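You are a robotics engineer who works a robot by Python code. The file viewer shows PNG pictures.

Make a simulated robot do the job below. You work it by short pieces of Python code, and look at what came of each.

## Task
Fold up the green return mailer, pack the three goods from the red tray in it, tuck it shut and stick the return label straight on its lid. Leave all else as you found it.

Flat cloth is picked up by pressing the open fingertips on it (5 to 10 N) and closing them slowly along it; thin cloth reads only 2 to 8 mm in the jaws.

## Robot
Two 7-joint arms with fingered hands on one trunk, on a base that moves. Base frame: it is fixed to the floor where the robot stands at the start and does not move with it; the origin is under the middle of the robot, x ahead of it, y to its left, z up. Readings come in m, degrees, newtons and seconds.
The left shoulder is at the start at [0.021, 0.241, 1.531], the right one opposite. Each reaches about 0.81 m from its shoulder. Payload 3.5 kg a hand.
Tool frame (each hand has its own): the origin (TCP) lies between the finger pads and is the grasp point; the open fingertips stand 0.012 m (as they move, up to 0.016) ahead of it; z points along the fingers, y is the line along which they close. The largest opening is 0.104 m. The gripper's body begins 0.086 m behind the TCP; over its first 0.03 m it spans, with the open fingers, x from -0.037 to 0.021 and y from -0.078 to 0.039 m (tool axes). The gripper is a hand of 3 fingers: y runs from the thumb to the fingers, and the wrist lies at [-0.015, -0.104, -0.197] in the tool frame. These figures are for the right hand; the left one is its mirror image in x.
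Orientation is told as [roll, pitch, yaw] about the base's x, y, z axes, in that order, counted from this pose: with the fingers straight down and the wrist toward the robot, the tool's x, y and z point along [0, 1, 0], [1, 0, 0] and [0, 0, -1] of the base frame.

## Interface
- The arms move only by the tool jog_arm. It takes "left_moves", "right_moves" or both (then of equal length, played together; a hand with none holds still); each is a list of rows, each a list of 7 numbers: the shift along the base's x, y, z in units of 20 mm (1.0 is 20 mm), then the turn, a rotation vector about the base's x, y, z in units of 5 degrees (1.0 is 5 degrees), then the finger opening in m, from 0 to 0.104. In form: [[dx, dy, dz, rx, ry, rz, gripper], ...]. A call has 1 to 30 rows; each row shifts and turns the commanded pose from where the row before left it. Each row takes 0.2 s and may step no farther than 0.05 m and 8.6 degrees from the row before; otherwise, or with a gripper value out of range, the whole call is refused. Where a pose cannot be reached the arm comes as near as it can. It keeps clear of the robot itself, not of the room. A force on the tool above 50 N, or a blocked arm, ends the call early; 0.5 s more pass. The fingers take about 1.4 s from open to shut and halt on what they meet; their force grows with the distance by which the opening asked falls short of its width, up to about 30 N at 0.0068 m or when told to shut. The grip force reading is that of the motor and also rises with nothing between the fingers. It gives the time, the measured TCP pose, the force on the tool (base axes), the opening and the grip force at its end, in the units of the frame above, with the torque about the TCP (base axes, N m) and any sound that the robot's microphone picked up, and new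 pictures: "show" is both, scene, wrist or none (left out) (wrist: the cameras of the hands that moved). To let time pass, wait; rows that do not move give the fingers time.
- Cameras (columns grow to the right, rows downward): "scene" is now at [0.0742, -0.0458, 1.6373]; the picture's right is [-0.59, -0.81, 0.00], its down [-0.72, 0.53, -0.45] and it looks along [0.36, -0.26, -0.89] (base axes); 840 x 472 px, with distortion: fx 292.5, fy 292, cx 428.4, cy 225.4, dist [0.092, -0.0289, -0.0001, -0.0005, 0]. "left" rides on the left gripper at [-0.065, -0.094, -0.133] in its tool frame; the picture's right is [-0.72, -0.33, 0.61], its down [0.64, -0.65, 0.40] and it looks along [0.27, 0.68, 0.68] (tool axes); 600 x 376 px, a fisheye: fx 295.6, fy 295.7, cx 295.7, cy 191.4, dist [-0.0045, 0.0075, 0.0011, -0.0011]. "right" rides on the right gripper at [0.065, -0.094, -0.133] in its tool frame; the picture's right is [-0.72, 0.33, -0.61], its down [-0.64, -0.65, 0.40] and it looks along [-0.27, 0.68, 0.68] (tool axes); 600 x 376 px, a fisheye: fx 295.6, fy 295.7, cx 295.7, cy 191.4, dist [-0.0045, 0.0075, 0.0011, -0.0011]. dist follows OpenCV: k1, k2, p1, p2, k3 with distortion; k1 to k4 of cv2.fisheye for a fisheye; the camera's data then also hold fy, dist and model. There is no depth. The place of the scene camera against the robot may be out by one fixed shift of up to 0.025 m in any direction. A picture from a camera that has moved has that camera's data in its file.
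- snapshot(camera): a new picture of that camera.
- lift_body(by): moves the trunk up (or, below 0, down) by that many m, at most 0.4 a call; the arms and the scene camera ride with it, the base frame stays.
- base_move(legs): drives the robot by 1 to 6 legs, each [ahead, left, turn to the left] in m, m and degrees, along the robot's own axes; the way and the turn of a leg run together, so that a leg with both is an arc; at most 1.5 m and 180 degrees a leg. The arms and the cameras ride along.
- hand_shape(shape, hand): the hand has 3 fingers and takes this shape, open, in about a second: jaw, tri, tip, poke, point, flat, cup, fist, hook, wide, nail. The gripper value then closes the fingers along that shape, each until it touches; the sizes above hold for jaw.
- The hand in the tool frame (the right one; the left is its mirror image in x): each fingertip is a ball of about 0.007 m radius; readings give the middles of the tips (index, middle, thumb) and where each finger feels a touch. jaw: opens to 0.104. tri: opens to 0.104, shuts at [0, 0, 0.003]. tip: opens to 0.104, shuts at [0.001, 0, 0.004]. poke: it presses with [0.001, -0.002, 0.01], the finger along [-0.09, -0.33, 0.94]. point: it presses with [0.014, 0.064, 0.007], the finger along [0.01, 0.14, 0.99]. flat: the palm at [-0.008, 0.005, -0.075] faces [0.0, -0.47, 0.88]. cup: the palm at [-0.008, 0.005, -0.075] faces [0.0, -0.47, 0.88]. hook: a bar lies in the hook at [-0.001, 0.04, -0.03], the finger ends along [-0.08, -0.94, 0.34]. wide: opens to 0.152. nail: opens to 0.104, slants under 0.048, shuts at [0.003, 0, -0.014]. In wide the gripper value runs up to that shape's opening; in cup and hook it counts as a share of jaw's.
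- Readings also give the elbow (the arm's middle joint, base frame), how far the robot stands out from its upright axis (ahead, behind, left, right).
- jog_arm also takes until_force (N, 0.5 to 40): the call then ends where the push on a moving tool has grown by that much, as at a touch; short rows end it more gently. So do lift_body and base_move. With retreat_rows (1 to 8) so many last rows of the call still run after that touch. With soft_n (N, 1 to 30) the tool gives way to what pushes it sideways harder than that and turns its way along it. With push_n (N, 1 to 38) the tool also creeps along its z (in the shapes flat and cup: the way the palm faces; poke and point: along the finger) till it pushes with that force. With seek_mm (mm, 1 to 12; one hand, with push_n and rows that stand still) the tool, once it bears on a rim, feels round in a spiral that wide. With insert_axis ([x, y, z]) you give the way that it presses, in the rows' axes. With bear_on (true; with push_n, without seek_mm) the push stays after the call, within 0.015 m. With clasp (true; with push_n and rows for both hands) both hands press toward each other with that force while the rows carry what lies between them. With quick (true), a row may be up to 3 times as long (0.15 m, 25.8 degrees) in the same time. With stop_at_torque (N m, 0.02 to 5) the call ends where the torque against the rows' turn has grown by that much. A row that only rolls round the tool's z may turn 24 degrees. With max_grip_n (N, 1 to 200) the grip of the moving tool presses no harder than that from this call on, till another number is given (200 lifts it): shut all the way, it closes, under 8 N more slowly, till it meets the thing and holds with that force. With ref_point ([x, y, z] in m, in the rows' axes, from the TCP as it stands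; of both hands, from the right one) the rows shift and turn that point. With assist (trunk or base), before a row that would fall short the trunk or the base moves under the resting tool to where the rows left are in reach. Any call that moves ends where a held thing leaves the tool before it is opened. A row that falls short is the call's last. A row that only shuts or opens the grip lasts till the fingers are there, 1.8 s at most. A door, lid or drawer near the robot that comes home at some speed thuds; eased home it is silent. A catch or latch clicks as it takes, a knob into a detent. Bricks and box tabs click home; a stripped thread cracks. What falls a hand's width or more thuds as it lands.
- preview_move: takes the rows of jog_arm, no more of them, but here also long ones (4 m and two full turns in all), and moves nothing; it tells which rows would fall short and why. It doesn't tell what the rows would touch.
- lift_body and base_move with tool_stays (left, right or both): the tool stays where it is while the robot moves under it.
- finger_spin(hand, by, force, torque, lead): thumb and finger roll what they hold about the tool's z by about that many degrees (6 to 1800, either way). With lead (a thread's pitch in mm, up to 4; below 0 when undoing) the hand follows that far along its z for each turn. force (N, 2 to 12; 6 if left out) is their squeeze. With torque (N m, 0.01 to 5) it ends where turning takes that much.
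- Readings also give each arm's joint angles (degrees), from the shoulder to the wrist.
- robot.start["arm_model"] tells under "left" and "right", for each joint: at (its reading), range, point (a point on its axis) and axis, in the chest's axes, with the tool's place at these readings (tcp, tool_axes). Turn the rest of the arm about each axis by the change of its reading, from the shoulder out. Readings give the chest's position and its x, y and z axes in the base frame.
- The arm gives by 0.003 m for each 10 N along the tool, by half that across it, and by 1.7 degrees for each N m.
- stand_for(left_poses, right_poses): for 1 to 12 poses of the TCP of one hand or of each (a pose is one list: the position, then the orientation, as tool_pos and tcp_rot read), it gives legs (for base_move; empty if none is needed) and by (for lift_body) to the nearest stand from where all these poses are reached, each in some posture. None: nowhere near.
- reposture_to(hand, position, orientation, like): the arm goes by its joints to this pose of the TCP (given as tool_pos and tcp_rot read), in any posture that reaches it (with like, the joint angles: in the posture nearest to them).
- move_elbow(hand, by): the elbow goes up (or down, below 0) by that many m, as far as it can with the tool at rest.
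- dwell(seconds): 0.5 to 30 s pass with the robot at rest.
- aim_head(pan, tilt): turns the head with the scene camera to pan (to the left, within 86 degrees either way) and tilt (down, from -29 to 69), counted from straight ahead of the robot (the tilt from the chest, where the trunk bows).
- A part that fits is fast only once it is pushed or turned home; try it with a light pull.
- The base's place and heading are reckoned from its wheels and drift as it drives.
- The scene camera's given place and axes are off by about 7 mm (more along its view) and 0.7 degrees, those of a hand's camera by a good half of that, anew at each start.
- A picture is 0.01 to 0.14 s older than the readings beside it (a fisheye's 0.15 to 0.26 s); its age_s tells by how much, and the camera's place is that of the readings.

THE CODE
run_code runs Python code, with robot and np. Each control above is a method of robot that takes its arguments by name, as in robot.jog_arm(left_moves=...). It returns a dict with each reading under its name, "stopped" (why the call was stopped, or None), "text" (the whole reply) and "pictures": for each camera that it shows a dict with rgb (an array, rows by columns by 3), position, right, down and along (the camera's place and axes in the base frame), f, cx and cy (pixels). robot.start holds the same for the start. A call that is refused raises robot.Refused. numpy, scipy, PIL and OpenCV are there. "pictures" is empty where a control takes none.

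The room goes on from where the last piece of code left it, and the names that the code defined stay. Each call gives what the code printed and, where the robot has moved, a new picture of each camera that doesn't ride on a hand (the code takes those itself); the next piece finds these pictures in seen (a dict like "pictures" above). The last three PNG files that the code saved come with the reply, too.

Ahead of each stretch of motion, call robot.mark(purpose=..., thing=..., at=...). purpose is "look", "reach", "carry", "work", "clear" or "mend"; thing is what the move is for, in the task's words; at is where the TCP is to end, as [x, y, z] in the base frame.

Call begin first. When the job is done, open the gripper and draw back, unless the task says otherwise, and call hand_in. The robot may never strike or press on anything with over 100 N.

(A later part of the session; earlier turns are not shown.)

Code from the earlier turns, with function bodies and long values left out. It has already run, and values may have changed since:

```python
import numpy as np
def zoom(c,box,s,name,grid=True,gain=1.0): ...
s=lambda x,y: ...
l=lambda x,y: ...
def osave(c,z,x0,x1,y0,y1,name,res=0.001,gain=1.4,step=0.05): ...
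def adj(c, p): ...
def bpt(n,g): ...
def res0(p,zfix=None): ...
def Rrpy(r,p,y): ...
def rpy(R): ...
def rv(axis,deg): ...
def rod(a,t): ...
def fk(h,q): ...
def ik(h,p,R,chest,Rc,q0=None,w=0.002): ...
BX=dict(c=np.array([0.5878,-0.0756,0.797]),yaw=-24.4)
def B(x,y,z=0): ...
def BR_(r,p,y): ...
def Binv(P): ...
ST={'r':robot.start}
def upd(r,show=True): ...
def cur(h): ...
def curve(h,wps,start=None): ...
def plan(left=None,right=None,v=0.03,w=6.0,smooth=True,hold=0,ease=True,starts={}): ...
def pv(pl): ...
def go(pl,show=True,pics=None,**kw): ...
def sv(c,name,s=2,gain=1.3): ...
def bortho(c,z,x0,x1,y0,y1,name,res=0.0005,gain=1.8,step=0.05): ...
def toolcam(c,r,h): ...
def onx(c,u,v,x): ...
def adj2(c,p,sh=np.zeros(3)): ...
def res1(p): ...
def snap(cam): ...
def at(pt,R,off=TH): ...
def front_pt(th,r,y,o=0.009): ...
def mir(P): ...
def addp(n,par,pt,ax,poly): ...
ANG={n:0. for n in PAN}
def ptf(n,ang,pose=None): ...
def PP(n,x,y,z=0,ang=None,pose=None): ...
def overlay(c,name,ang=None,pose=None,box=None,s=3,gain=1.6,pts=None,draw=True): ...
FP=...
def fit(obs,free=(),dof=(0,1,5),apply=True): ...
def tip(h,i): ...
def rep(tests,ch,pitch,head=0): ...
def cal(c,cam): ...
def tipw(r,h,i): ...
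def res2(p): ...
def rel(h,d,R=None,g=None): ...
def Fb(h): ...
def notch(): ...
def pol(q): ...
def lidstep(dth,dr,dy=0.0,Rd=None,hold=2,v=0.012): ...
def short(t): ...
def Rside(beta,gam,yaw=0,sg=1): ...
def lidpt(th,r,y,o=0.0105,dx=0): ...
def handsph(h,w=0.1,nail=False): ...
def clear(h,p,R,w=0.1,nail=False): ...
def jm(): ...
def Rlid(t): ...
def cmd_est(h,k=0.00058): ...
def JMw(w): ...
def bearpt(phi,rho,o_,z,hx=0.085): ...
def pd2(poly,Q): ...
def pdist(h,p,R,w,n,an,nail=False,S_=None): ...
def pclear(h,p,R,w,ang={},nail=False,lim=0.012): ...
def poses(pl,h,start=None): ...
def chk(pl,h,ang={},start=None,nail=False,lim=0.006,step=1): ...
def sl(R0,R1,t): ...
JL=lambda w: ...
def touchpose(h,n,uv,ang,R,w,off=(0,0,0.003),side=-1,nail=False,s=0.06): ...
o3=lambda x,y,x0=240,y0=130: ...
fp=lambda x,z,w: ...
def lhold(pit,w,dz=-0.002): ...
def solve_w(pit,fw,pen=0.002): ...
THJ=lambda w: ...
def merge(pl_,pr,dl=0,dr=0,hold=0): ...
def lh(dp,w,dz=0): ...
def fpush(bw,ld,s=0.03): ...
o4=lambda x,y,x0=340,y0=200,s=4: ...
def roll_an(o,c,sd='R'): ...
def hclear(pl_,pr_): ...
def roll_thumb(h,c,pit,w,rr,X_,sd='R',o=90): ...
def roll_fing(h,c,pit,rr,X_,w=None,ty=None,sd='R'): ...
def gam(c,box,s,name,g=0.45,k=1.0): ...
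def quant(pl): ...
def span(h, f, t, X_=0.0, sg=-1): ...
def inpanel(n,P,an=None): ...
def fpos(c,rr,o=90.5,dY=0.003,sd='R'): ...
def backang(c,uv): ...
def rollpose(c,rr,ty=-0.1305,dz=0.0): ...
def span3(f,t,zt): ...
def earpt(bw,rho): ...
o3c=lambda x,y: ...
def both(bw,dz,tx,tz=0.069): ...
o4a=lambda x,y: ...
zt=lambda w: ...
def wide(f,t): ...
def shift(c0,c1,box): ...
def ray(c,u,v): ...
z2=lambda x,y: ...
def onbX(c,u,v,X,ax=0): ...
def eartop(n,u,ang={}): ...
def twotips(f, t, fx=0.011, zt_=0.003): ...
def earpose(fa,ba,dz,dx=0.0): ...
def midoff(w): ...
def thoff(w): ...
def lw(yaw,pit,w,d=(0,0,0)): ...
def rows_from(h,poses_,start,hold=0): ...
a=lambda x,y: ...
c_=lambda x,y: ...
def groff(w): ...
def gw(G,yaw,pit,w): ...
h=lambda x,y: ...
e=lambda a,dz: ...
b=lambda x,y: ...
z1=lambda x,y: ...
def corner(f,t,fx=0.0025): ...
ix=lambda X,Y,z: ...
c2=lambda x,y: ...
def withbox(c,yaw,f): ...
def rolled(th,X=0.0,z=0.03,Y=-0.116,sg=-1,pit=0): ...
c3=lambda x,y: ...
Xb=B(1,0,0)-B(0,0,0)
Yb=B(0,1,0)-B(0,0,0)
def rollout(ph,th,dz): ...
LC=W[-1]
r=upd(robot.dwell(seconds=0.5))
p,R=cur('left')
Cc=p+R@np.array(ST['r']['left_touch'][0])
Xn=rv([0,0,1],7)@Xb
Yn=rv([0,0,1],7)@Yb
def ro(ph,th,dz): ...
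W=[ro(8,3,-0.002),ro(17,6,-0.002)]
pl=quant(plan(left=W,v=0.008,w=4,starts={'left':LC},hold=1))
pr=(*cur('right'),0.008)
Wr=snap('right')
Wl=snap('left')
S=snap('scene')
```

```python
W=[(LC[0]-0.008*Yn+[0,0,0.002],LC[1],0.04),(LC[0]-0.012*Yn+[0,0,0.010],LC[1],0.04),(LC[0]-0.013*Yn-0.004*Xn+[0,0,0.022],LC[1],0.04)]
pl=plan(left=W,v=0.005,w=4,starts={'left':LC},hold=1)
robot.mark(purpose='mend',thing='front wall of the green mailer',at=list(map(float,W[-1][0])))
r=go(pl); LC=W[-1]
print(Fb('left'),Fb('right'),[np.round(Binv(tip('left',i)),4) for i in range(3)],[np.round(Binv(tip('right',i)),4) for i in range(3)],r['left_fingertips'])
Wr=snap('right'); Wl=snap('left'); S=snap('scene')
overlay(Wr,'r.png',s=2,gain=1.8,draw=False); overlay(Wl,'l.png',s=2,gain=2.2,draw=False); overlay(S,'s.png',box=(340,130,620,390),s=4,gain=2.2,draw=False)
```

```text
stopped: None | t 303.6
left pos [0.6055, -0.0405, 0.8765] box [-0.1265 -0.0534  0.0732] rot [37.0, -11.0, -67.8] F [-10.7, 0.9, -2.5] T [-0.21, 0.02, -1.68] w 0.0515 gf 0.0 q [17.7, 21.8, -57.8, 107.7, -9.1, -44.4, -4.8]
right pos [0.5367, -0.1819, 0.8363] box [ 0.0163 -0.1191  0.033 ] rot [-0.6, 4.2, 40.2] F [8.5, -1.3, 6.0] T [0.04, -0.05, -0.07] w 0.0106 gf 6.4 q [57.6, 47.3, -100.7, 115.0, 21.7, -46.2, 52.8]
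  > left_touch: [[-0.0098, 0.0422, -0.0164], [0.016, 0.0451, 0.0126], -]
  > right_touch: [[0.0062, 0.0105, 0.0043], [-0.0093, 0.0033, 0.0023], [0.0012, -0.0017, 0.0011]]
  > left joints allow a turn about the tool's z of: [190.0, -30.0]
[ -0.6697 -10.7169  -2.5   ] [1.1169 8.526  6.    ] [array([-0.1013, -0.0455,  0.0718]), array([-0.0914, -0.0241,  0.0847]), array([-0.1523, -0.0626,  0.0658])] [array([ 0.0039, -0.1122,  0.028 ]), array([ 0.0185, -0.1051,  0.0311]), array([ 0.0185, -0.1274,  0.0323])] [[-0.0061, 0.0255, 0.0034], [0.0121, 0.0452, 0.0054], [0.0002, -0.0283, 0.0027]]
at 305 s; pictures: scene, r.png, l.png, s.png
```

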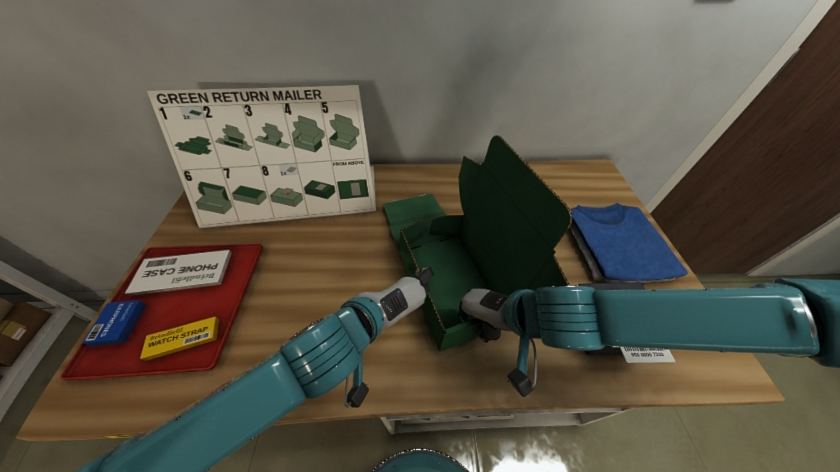

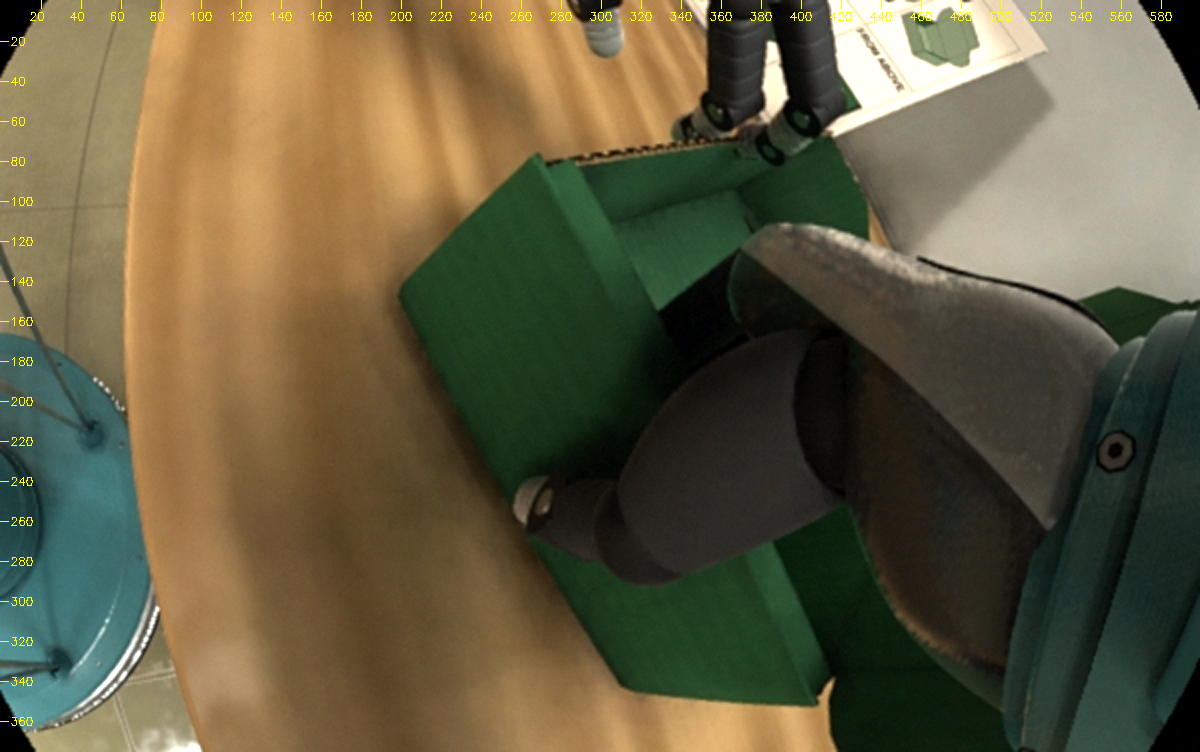

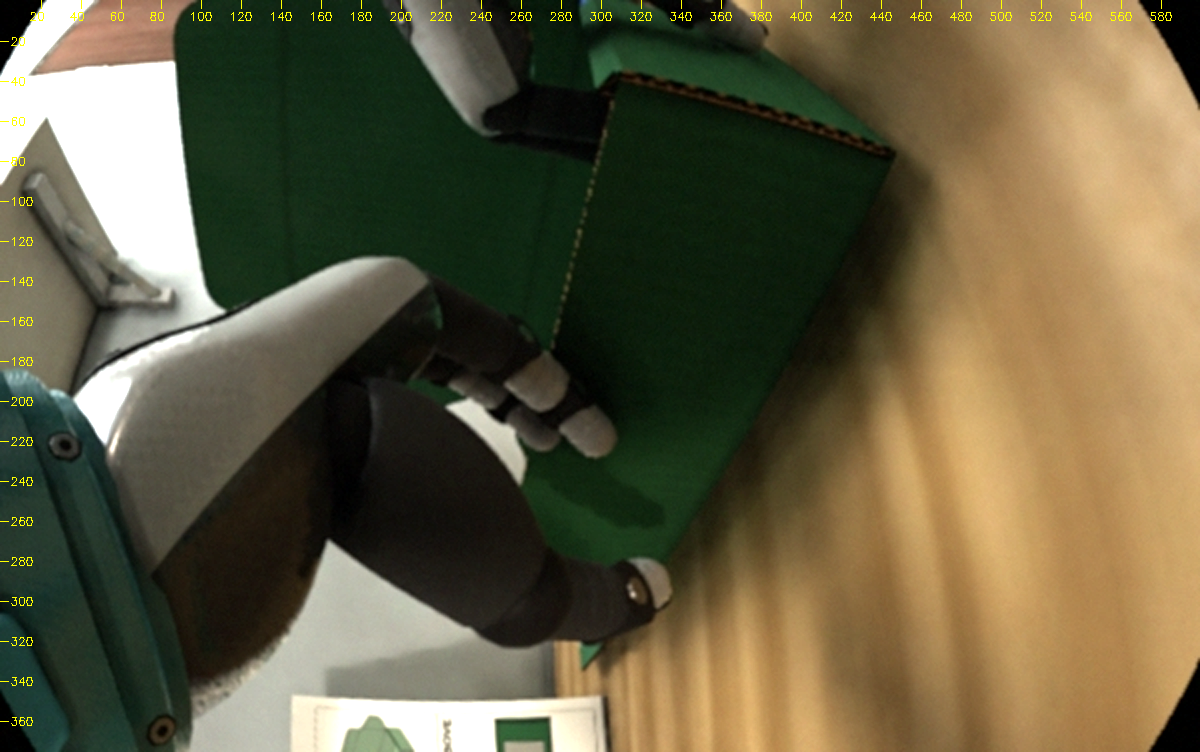

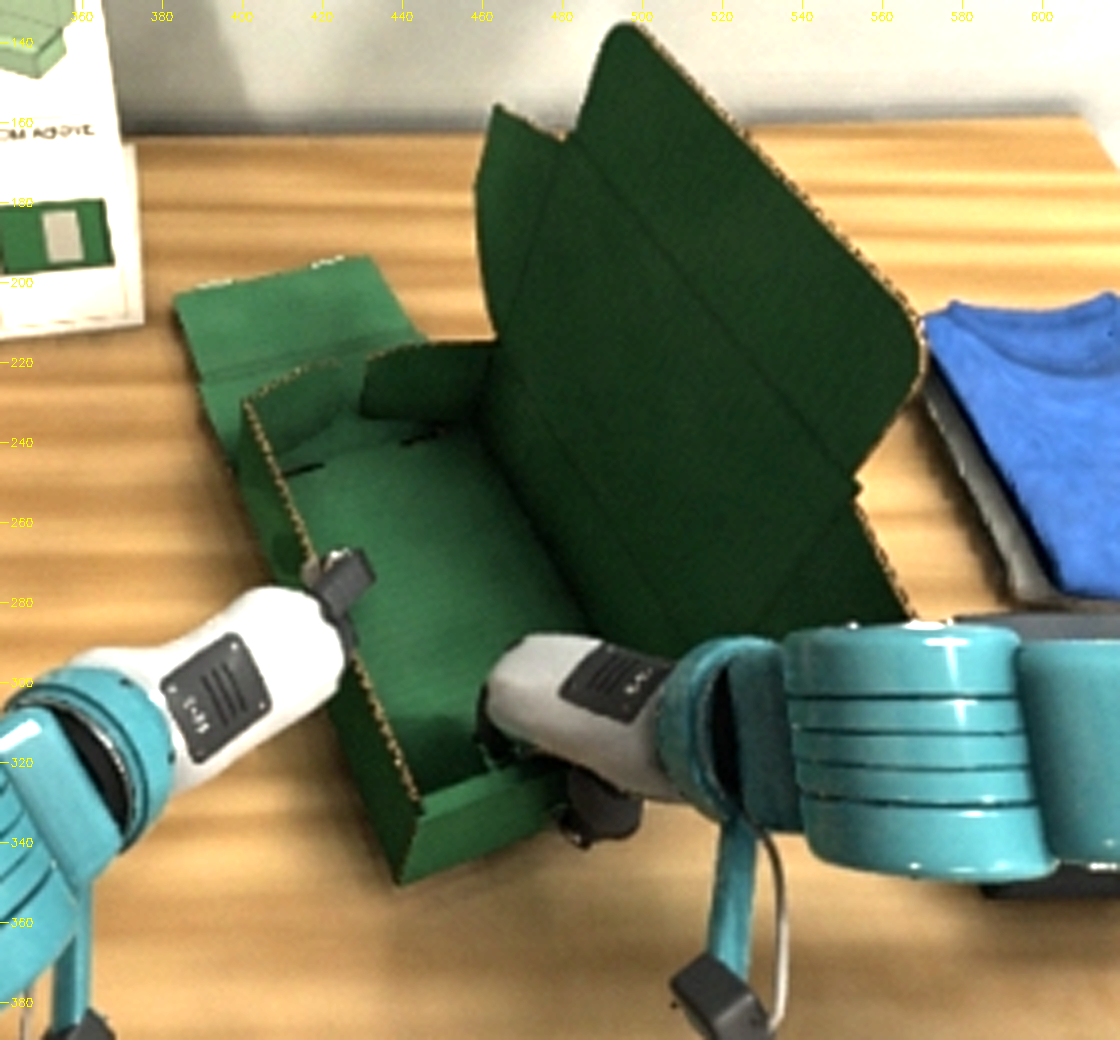

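```python
r=upd(robot.dwell(seconds=0.5),show=False)
p,R=cur('left'); T=r['left_touch']; print(T,r['left_fingertips'],r['left_contact_force'])
Cc=p+R@(0.5*(np.array(T[0])+np.array(T[1]))); print(Cc)
def yo(a,dz):
    Q=rv([0,0,1],a); return (Cc+Q@(p-Cc)+[0,0,dz],Q@R,0.04)
W=[yo(-12,-0.008),yo(-25,-0.014),yo(-38,-0.016)]
pl=plan(left=W,v=0.008,w=5,starts={'left':LC},hold=1); pv(pl)
pr=(*cur('right'),0.008); print([hclear(q,pr) for q in poses(pl,'left',LC)],[clear('left',*q) for q in W],[np.round(q[0]+q[1]@THJ(0.04),3) for q in W])
```

```text
[[-0.0103, 0.0413, -0.0159], [0.0153, 0.0452, 0.0121], None] [[-0.0061, 0.0255, 0.0034], [0.0121, 0.0452, 0.0054], [0.0002, -0.0283, 0.0027]] [-9.9, -0.8, -1.1]
[ 0.6225 -0.0787  0.8881]
11 rows: every row is in reach
left fingertips at the last pose, as now bent (base frame): [[0.623, -0.059, 0.854], [0.634, -0.079, 0.867], [0.642, -0.009, 0.848]]
[0.057, 0.059, 0.061, 0.063, 0.066, 0.068, 0.071, 0.073, 0.075, 0.076, 0.076] [{}, {}, {}] [array([ 0.611, -0.012,  0.862]), array([ 0.626, -0.011,  0.856]), array([ 0.642, -0.013,  0.854])]
at 308 s; pictures: scene
```

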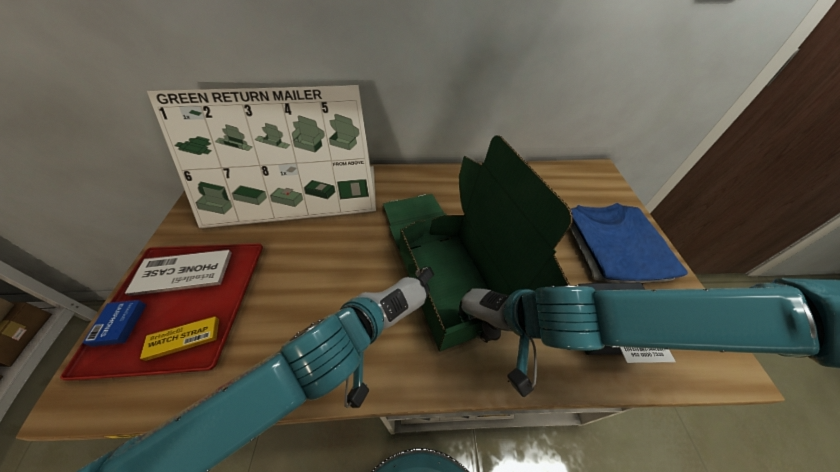

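```python
import inspect, linecache
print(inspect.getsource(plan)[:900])
S=snap('scene'); Lc=snap('left'); Rc_=snap('right')
gam(S,(200,100,640,400),2,'s.png',0.7)
gam(Lc,(0,0,600,376),2,'l.png',0.6)
gam(Rc_,(0,0,600,376),2,'r.png',0.6)
print(BX, ANG)
upd(ST['r'])
print(ST['r']['text'])
print(W)
print(pl)
print(FP.keys())
```

```text
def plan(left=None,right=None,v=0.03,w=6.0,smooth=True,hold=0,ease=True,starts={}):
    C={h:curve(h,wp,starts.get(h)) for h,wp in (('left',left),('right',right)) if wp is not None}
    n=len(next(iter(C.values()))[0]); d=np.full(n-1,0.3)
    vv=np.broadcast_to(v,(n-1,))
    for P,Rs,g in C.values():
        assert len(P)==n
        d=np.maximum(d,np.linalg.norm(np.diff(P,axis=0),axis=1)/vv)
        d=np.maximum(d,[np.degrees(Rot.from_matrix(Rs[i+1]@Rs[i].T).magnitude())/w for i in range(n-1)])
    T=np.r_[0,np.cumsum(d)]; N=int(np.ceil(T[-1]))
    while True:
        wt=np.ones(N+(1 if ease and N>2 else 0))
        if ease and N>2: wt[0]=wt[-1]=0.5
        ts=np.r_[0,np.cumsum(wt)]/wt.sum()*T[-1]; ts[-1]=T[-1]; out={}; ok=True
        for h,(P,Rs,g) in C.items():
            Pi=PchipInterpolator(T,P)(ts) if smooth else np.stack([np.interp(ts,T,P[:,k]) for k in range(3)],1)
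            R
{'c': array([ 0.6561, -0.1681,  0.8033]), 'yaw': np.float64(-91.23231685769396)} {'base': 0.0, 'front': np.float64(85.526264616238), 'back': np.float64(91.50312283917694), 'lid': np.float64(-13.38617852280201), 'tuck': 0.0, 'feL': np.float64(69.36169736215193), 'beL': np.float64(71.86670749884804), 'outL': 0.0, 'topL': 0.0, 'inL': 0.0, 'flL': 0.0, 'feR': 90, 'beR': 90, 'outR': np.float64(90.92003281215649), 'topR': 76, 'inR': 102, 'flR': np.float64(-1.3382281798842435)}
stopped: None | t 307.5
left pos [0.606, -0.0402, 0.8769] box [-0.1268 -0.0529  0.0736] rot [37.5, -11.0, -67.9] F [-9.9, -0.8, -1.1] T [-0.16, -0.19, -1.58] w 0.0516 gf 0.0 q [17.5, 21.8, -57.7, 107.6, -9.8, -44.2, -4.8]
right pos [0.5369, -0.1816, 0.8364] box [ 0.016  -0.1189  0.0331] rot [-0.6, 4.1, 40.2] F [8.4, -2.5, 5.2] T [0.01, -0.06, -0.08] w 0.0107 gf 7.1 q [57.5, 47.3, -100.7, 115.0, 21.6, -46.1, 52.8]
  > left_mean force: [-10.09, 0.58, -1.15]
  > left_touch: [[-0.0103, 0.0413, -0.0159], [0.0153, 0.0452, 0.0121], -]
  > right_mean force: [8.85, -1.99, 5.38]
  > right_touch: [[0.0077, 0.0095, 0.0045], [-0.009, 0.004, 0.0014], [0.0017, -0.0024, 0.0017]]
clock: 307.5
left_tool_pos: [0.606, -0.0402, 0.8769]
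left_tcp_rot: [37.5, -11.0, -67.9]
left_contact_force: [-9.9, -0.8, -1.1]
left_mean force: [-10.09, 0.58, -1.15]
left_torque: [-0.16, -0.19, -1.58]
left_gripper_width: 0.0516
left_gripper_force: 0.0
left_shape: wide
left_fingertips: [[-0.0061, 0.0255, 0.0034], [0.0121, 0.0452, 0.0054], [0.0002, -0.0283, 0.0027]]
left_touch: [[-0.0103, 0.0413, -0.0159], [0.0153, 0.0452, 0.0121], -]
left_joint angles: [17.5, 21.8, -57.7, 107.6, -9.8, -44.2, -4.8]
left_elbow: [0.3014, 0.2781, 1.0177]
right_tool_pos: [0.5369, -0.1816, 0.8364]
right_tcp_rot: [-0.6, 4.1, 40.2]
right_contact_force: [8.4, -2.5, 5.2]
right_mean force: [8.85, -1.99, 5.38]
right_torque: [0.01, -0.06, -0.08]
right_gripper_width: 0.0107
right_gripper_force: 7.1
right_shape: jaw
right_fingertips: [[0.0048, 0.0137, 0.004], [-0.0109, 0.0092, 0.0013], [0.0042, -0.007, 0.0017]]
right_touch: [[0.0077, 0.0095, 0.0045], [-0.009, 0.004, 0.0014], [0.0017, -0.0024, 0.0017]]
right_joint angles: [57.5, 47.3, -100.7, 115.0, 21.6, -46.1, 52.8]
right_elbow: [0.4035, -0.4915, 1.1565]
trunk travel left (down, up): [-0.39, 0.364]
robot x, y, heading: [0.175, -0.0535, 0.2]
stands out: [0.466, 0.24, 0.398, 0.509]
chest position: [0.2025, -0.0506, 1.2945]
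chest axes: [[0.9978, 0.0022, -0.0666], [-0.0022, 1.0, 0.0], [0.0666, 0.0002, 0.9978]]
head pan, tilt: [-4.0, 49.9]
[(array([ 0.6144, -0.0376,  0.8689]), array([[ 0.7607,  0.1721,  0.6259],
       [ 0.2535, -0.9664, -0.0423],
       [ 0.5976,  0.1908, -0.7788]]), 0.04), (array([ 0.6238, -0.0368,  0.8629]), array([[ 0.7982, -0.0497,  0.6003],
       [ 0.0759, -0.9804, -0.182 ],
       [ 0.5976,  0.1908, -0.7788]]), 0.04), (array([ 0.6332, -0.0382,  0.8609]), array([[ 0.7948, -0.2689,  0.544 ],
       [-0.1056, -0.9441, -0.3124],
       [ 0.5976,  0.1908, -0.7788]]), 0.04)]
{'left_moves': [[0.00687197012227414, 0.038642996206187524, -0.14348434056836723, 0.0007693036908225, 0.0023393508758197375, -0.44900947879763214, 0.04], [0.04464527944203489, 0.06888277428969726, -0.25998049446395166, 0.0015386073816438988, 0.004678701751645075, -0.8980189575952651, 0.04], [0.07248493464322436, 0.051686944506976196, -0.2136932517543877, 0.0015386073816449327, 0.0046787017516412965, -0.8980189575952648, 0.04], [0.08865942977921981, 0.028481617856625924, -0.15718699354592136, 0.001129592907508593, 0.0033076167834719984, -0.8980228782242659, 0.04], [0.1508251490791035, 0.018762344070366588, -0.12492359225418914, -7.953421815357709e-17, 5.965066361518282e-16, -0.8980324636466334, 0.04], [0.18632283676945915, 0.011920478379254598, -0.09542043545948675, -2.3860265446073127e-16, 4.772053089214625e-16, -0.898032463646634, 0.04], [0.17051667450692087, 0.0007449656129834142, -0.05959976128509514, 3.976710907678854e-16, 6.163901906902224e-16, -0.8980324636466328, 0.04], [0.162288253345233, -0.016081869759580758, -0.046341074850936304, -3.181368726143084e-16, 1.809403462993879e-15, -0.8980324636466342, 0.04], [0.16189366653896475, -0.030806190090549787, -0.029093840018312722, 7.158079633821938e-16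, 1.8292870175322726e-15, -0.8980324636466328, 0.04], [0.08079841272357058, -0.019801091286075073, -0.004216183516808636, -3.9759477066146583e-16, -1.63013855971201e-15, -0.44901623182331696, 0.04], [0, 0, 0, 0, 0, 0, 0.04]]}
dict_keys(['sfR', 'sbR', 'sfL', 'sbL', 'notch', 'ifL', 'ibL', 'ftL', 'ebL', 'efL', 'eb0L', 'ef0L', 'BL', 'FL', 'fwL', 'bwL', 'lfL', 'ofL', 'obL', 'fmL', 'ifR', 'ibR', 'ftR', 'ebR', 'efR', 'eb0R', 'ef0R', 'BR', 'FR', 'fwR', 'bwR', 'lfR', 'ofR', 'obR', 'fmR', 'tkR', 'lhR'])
at 311 s; pictures: s.png, l.png, r.png
```

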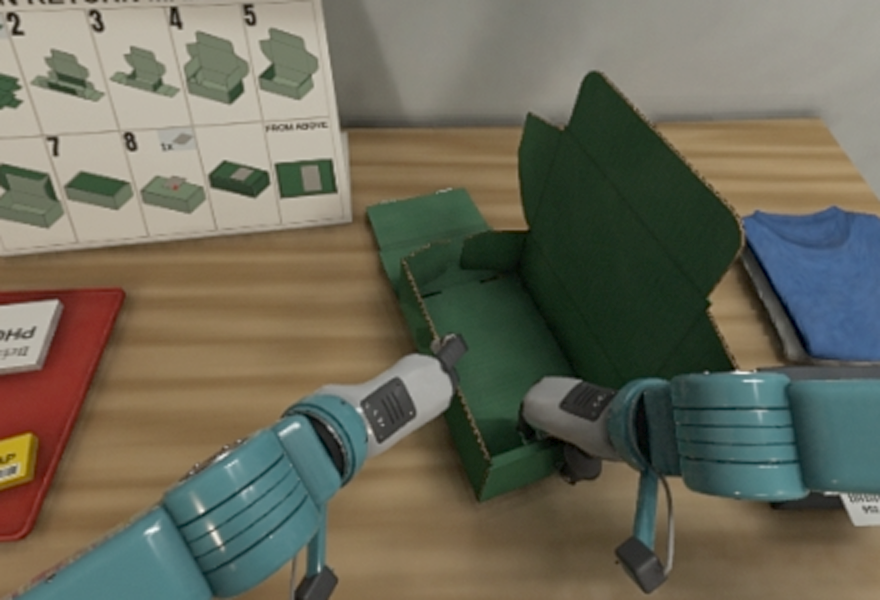

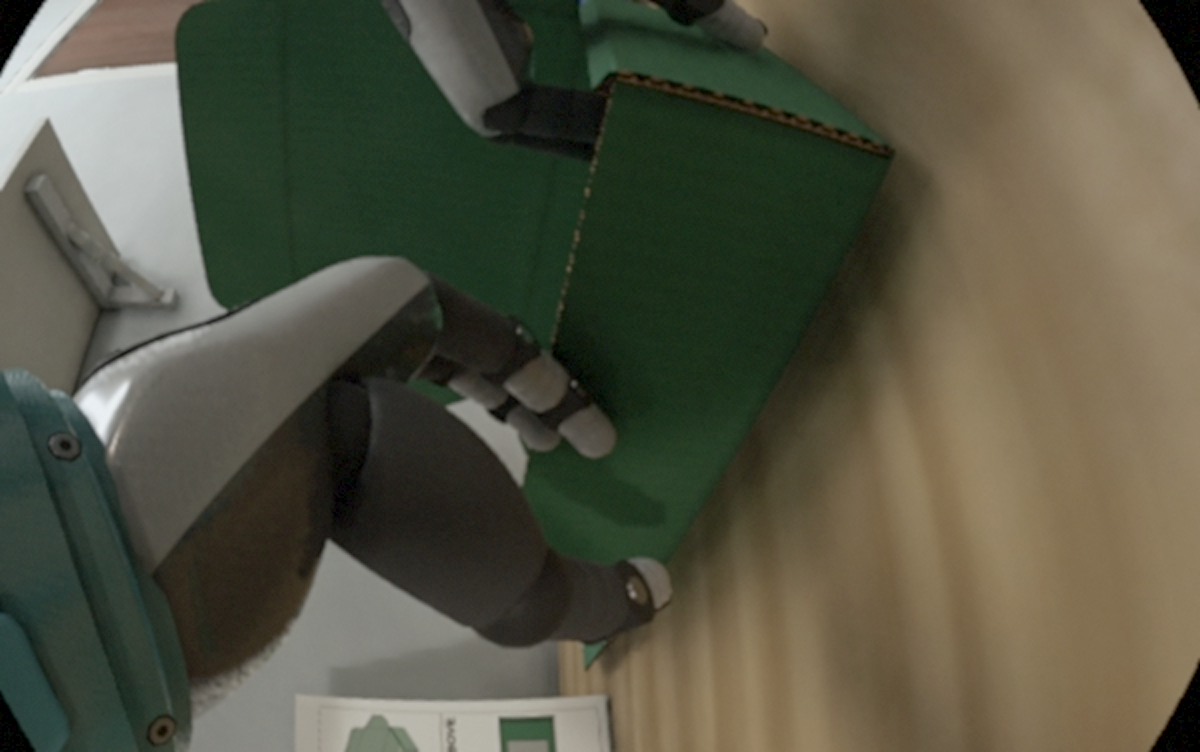

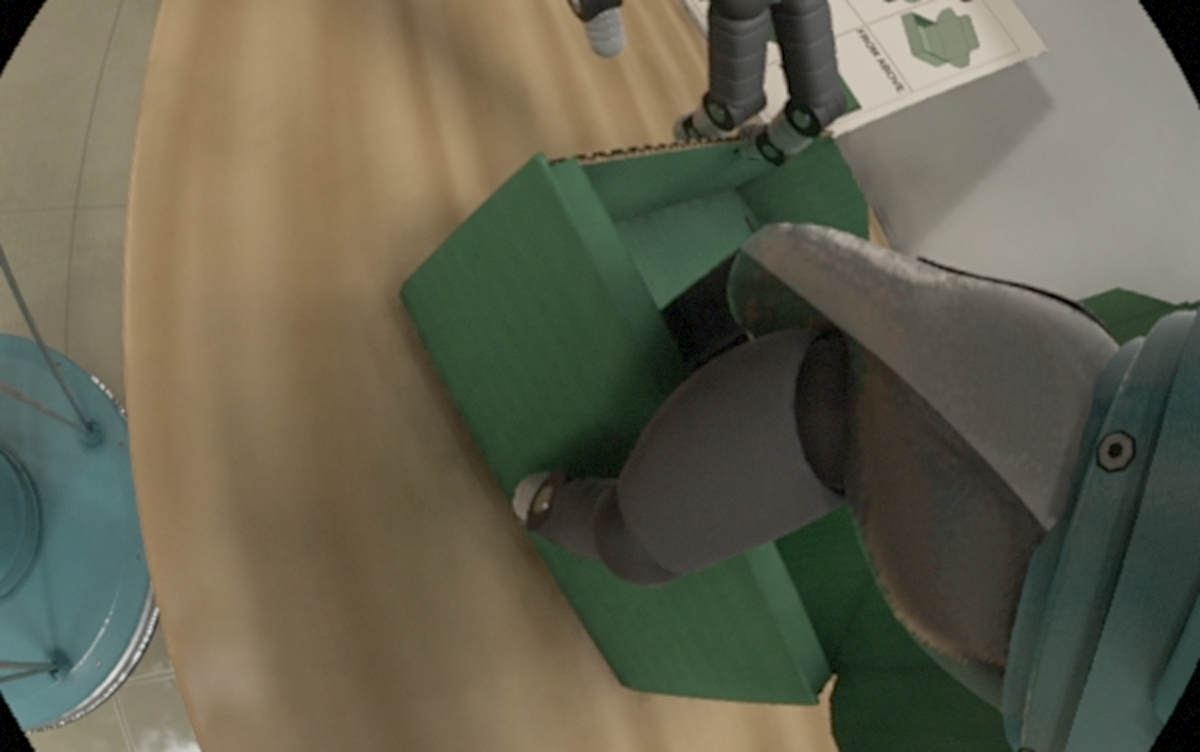

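```python
robot.mark(purpose='mend',thing='green return mailer (free the left fingers from the front wall)',at=[float(x) for x in W[-1][0]])
r=go(pl); LC=W[-1]
print(r['left_fingertips'])
S=snap('scene'); Lc=snap('left'); Rc_=snap('right')
gam(S,(200,100,640,400),2,'s.png',0.7)
gam(Lc,(0,0,600,376),2,'l.png',0.6)
gam(Rc_,(0,0,600,376),2,'r.png',0.6)
```

```text
stopped: None | t 313.8
left pos [0.6341, -0.0338, 0.8553] box [-0.1338 -0.0249  0.052 ] rot [37.5, -10.6, -105.6] F [0.3, 2.1, -1.1] T [-0.02, -0.01, 0.01] w 0.0459 gf 0.1 q [68.0, 31.0, -112.4, 88.1, 41.5, 3.8, -22.0]
right pos [0.5321, -0.1817, 0.8325] box [ 0.0162 -0.1237  0.0292] rot [-0.3, 4.9, 40.4] F [-0.5, -2.0, 0.3] T [0.02, 0.0, -0.04] w 0.0102 gf 7.0 q [57.2, 47.2, -101.0, 115.1, 21.6, -46.2, 52.9]
  > left_touch: [[-0.003, 0.0553, 0.0087], -, -]
  > right_touch: [[0.0073, 0.009, 0.0045], -, [0.0034, -0.0044, 0.0019]]
  > left joints allow a turn about the tool's z of: [40.0, -70.0]
[[-0.0068, 0.0511, 0.004], [0.0089, -0.001, -0.0082], [0.0002, -0.0283, 0.0027]]
at 314 s; pictures: scene, s.png, l.png, r.png
```

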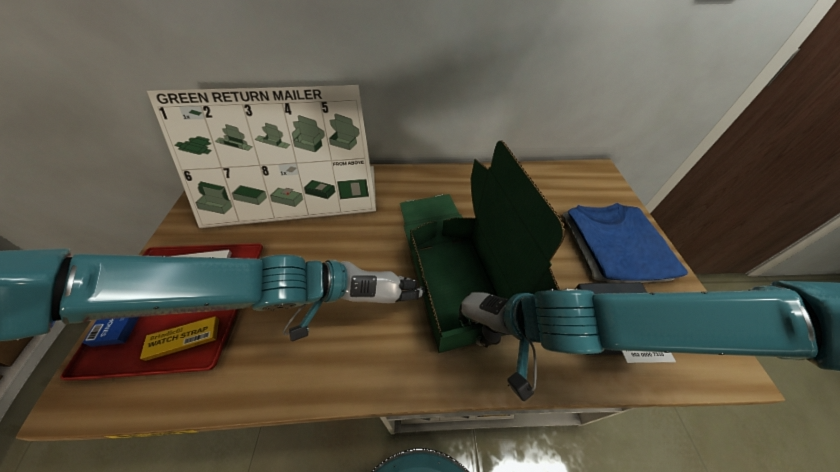

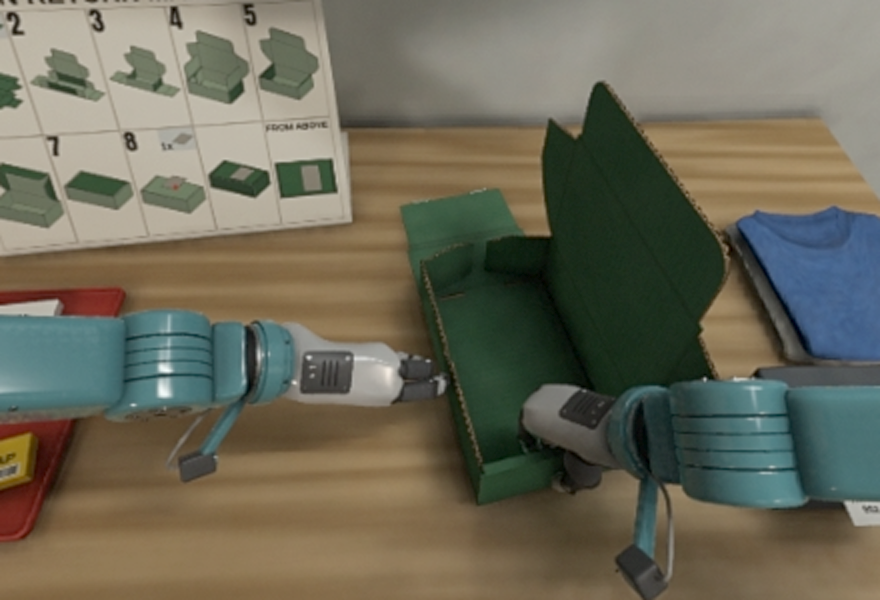

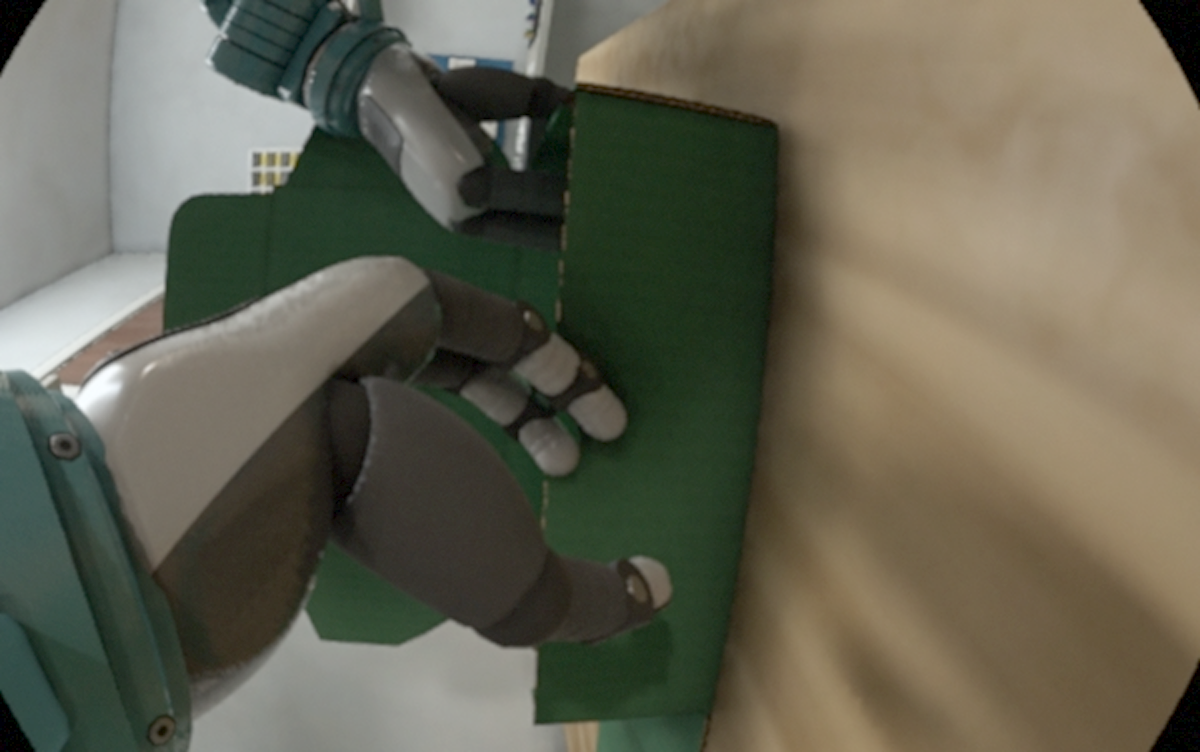

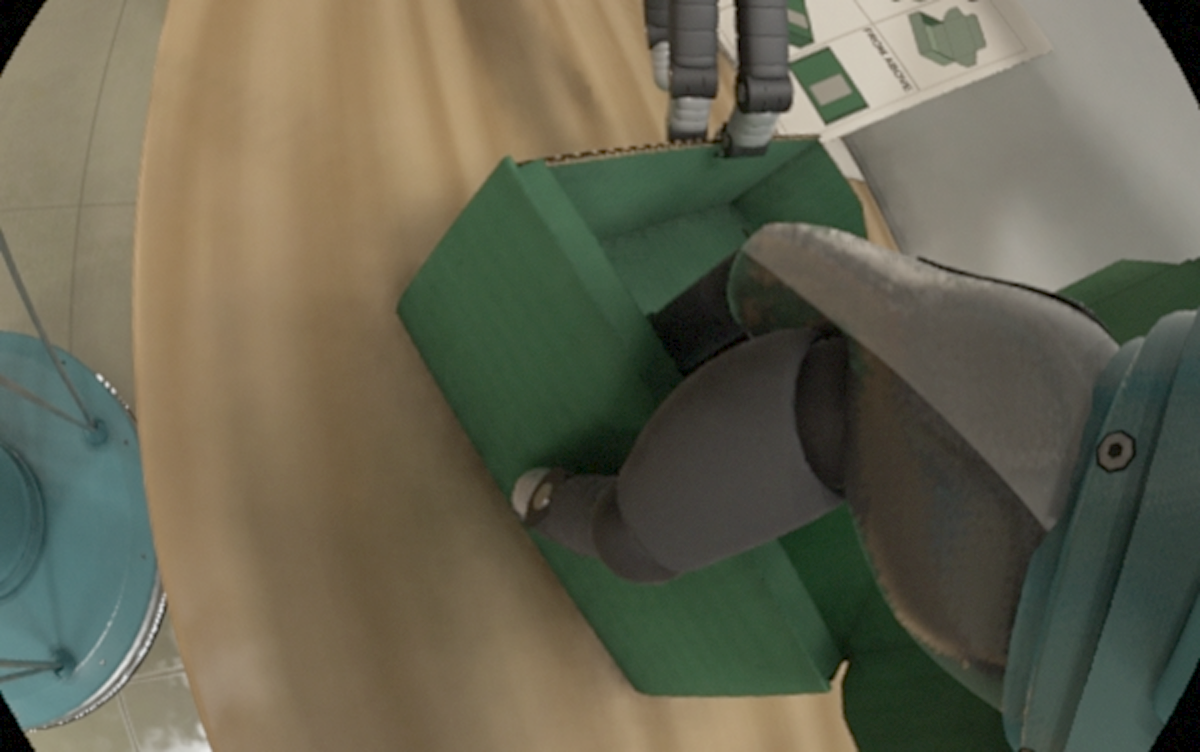

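```python
r=upd(robot.dwell(seconds=0.5)); print(r['left_fingertips'],r['right_fingertips'])
S=snap('scene'); Lc=snap('left'); Rc_=snap('right')
zoom(S,(390,130,580,360),5,'s.png',gain=1.8)
zoom(Lc,(200,20,420,376),3,'l.png',gain=1.8)
zoom(Rc_,(180,50,460,376),3,'r.png',gain=1.5)
print({k:v for k,v in FP.items()})
```

```text
stopped: None | t 314.3
left pos [0.6344, -0.0352, 0.855] box [-0.1324 -0.0246  0.0517] rot [37.4, -10.5, -105.4] F [-0.4, 0.2, 0.2] T [-0.01, 0.02, 0.01] w 0.0455 gf 0.0 q [67.8, 31.0, -112.0, 88.2, 41.5, 3.3, -22.1]
right pos [0.5319, -0.182, 0.8335] box [ 0.0166 -0.1239  0.0302] rot [-0.3, 4.8, 40.5] F [0.1, -0.6, -0.4] T [0.01, -0.01, -0.03] w 0.0084 gf 6.8 q [57.2, 47.2, -101.0, 115.0, 21.8, -46.2, 52.9]
  > left_mean force: [0.01, 0.21, -0.24]
  > right_mean force: [-0.17, -0.58, -0.03]
  > right_touch: [[0.0063, 0.0098, 0.0055], -, [0.0033, -0.0028, 0.002]]
[[-0.0052, 0.0345, 0.0041], [0.0112, 0.0262, 0.0038], [0.0002, -0.0283, 0.0027]] [[0.0048, 0.0137, 0.004], [-0.011, 0.0076, 0.002], [0.0049, -0.008, 0.0015]]
{'sfR': ('base', -0.041, -0.1154), 'sbR': ('base', 0.041, -0.1154), 'sfL': ('base', -0.041, 0.1154), 'sbL': ('base', 0.041, 0.1154), 'notch': ('front', -0.144, 0), 'ifL': ('inL', -0.0715, 0.28), 'ibL': ('inL', 0.0715, 0.28), 'ftL': ('flL', 0.275, 0.178), 'ebL': ('beL', 0.1365, 0.1915), 'efL': ('feL', -0.1365, 0.1915), 'eb0L': ('beL', 0.0815, 0.1915), 'ef0L': ('feL', -0.0815, 0.1915), 'BL': ('base', 0.0785, 0.1215), 'FL': ('base', -0.0785, 0.1215), 'fwL': ('front', -0.155, 0.119), 'bwL': ('back', 0.155, 0.119), 'lfL': ('lid', 0.305, 0.111), 'ofL': ('outL', -0.079, 0.199), 'obL': ('outL', 0.079, 0.199), 'fmL': ('flL', 0.22, 0.178), 'ifR': ('inR', -0.0715, -0.28), 'ibR': ('inR', 0.0715, -0.28), 'ftR': ('flR', 0.275, -0.178), 'ebR': ('beR',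 0.1365, -0.1915), 'efR': ('feR', -0.1365, -0.1915), 'eb0R': ('beR', 0.0815, -0.1915), 'ef0R': ('feR', -0.0815, -0.1915), 'BR': ('base', 0.0785, -0.1215), 'FR': ('base', -0.0785, -0.1215), 'fwR': ('front', -0.155, -0.119), 'bwR': ('back', 0.155, -0.119), 'lfR': ('lid', 0.305, -0.111), 'ofR': ('outR', -0.079, -0.199), 'obR': ('outR', 0.079, -0.199), 'fmR': ('flR', 0.22, -0.178), 'tkR': ('tuck', 0.358, -0.105), 'lhR': ('lid', 0.155, -0.115)}
at 314 s; pictures: scene, s.png, l.png, r.png
```

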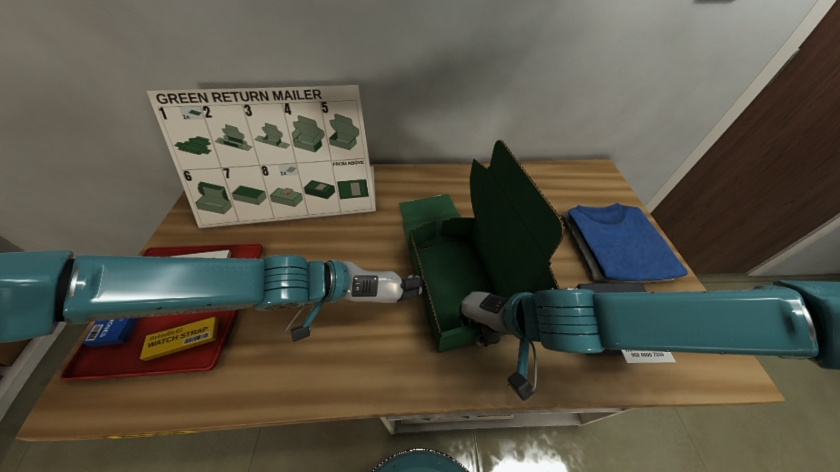

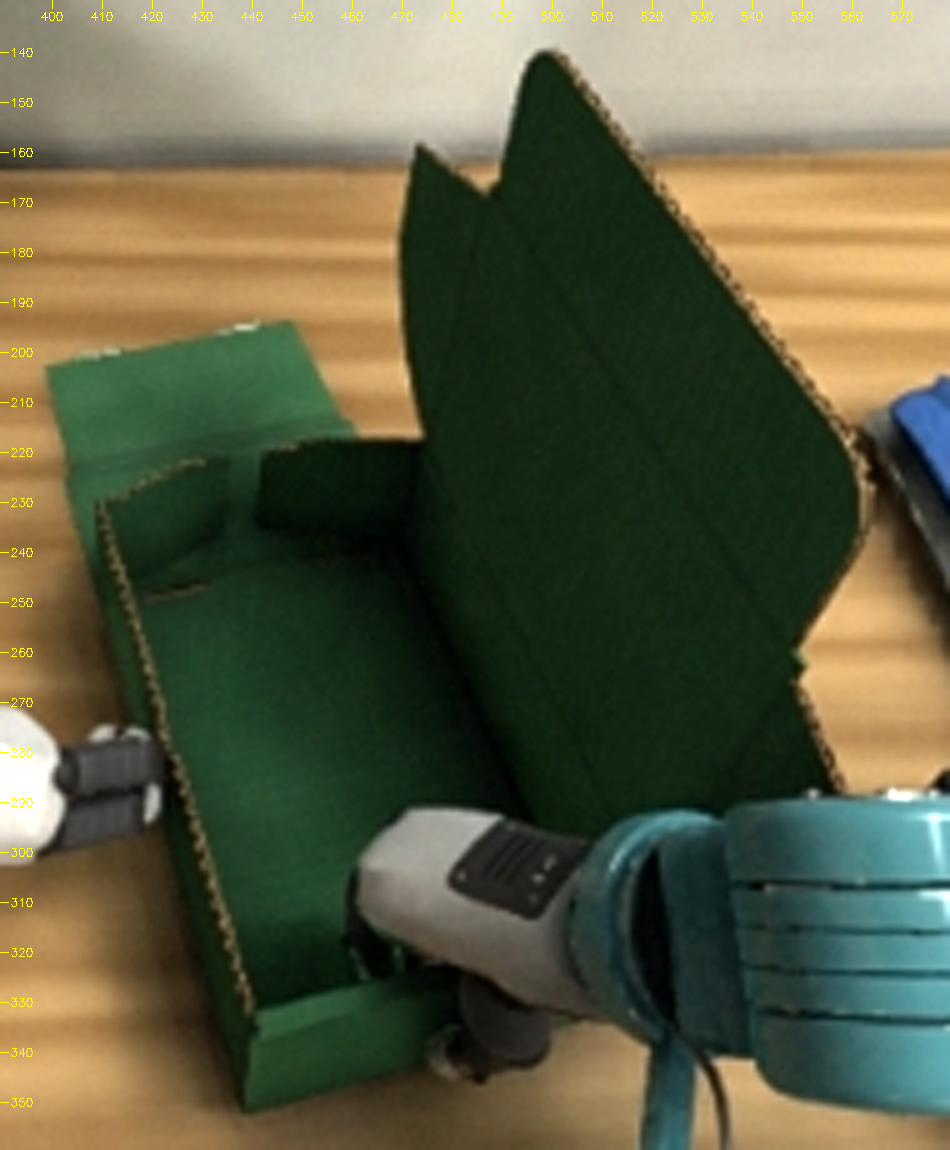

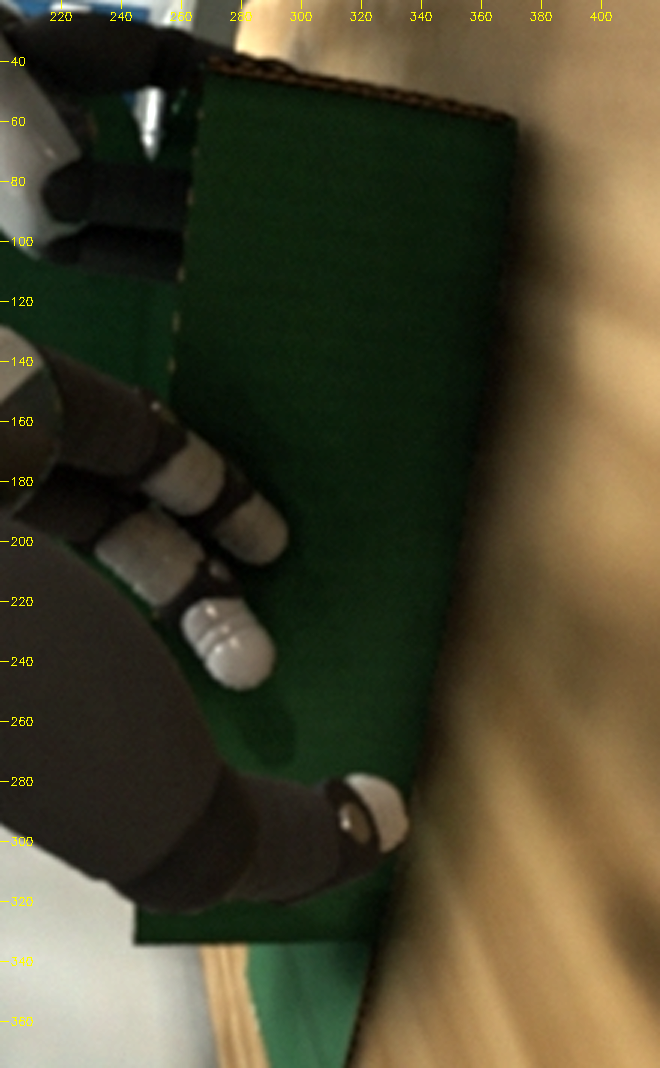

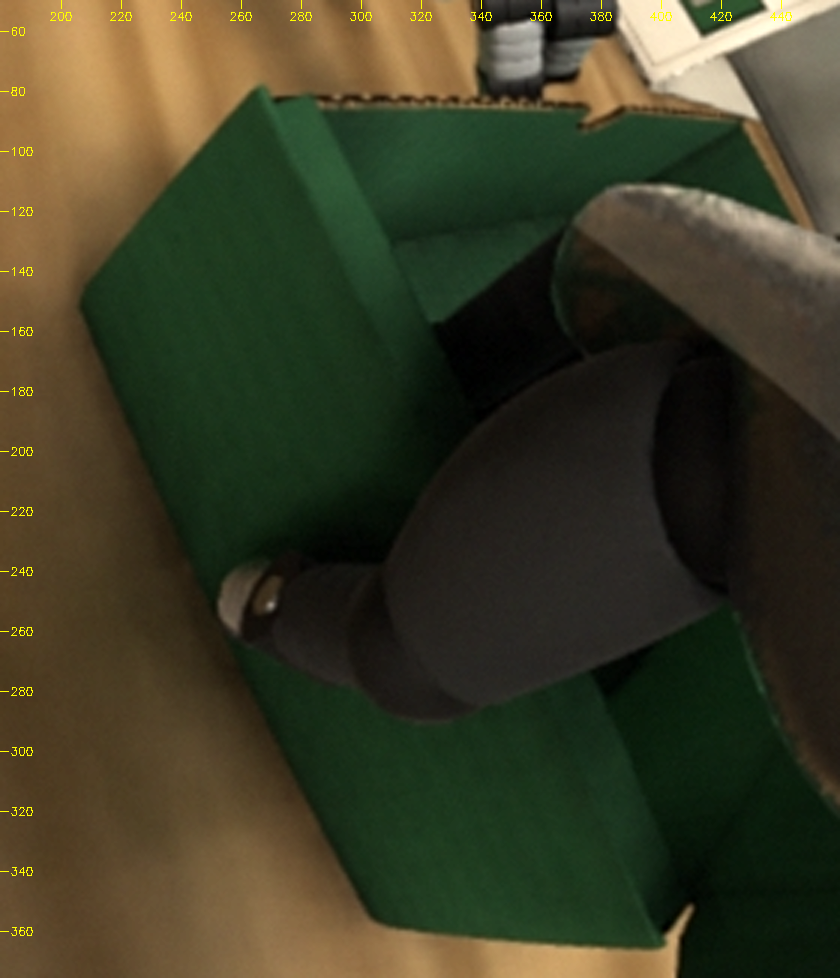

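```python
BX['yaw']=-75.0; BX['c']=np.array([0.645,-0.135,0.8033])
obs=[(S,'ifL',399,203),(S,'ibL',448.5,194),(S,'FR',439,352),(S,'ofR',439.5,333),(S,'fwL',409.5,230.5),(S,'sfL',425,247.5),(S,'ftL',473.3,158.3),(S,'lfL',487.5,168),
(Lc,'FR',371.5,60),(Lc,'ofR',268,40),(Lc,'fwL',244.5,334),(Rc_,'FR',206,150),(Rc_,'ofR',267,78),(Rc_,'BR',305,357),(Rc_,'obR',401,365),(Rc_,'fwL',428,90)]
fit(obs,free=['front','outR','lid','flL'])
overlay(S,'s.png',box=(390,130,580,360),s=5,gain=1.8)
overlay(Rc_,'r.png',box=(180,50,460,376),s=3)
upd(ST['r'])
for h_ in ('left','right'):
    print(h_,[np.round(Binv(tip(h_,i)),4).tolist() for i in range(3)])
```

```text
pose [ 0.0263 -0.0042  0.      0.      0.     -4.9572] {'front': np.float64(93.5), 'outR': np.float64(90.3), 'lid': np.float64(-0.3), 'flL': np.float64(0.6)}
res [[3.0, -0.5], [3.0, 0.3], [-1.6, -0.5], [-0.7, 3.5], [3.0, -1.4], [1.9, 0.1], [0.1, 1.2], [0.0, 0.2], [-0.8, -0.7], [-1.0, 0.2], [0.0, 0.4], [-0.4, 0.6], [-3.0, 0.4], [1.1, -0.6], [0.6, -1.6], [-1.0, 0.1]]
{'c': array([ 0.6477, -0.1615,  0.8033]), 'yaw': np.float64(-79.95720703818706)}
stopped: None | t 314.3
left pos [0.6344, -0.0352, 0.855] box [-0.1267  0.0089  0.0517] rot [37.4, -10.5, -105.4] F [-0.4, 0.2, 0.2] T [-0.01, 0.02, 0.01] w 0.0455 gf 0.0 q [67.8, 31.0, -112.0, 88.2, 41.5, 3.3, -22.1]
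right pos [0.5319, -0.182, 0.8335] box [-0.     -0.1176  0.0302] rot [-0.3, 4.8, 40.5] F [0.1, -0.6, -0.4] T [0.01, -0.01, -0.03] w 0.0084 gf 6.8 q [57.2, 47.2, -101.0, 115.0, 21.8, -46.2, 52.9]
  > left_mean force: [0.01, 0.21, -0.24]
  > right_mean force: [-0.17, -0.58, -0.03]
  > right_touch: [[0.0063, 0.0098, 0.0055], -, [0.0033, -0.0028, 0.002]]
left [[-0.0957, -0.0077, 0.0517], [-0.0992, 0.0082, 0.0602], [-0.1507, 0.0223, 0.0446]]
right [[-0.0109, -0.1086, 0.025], [0.0057, -0.1057, 0.0276], [-0.0001, -0.1271, 0.0293]]
at 314 s; pictures: s.png, r.png
```

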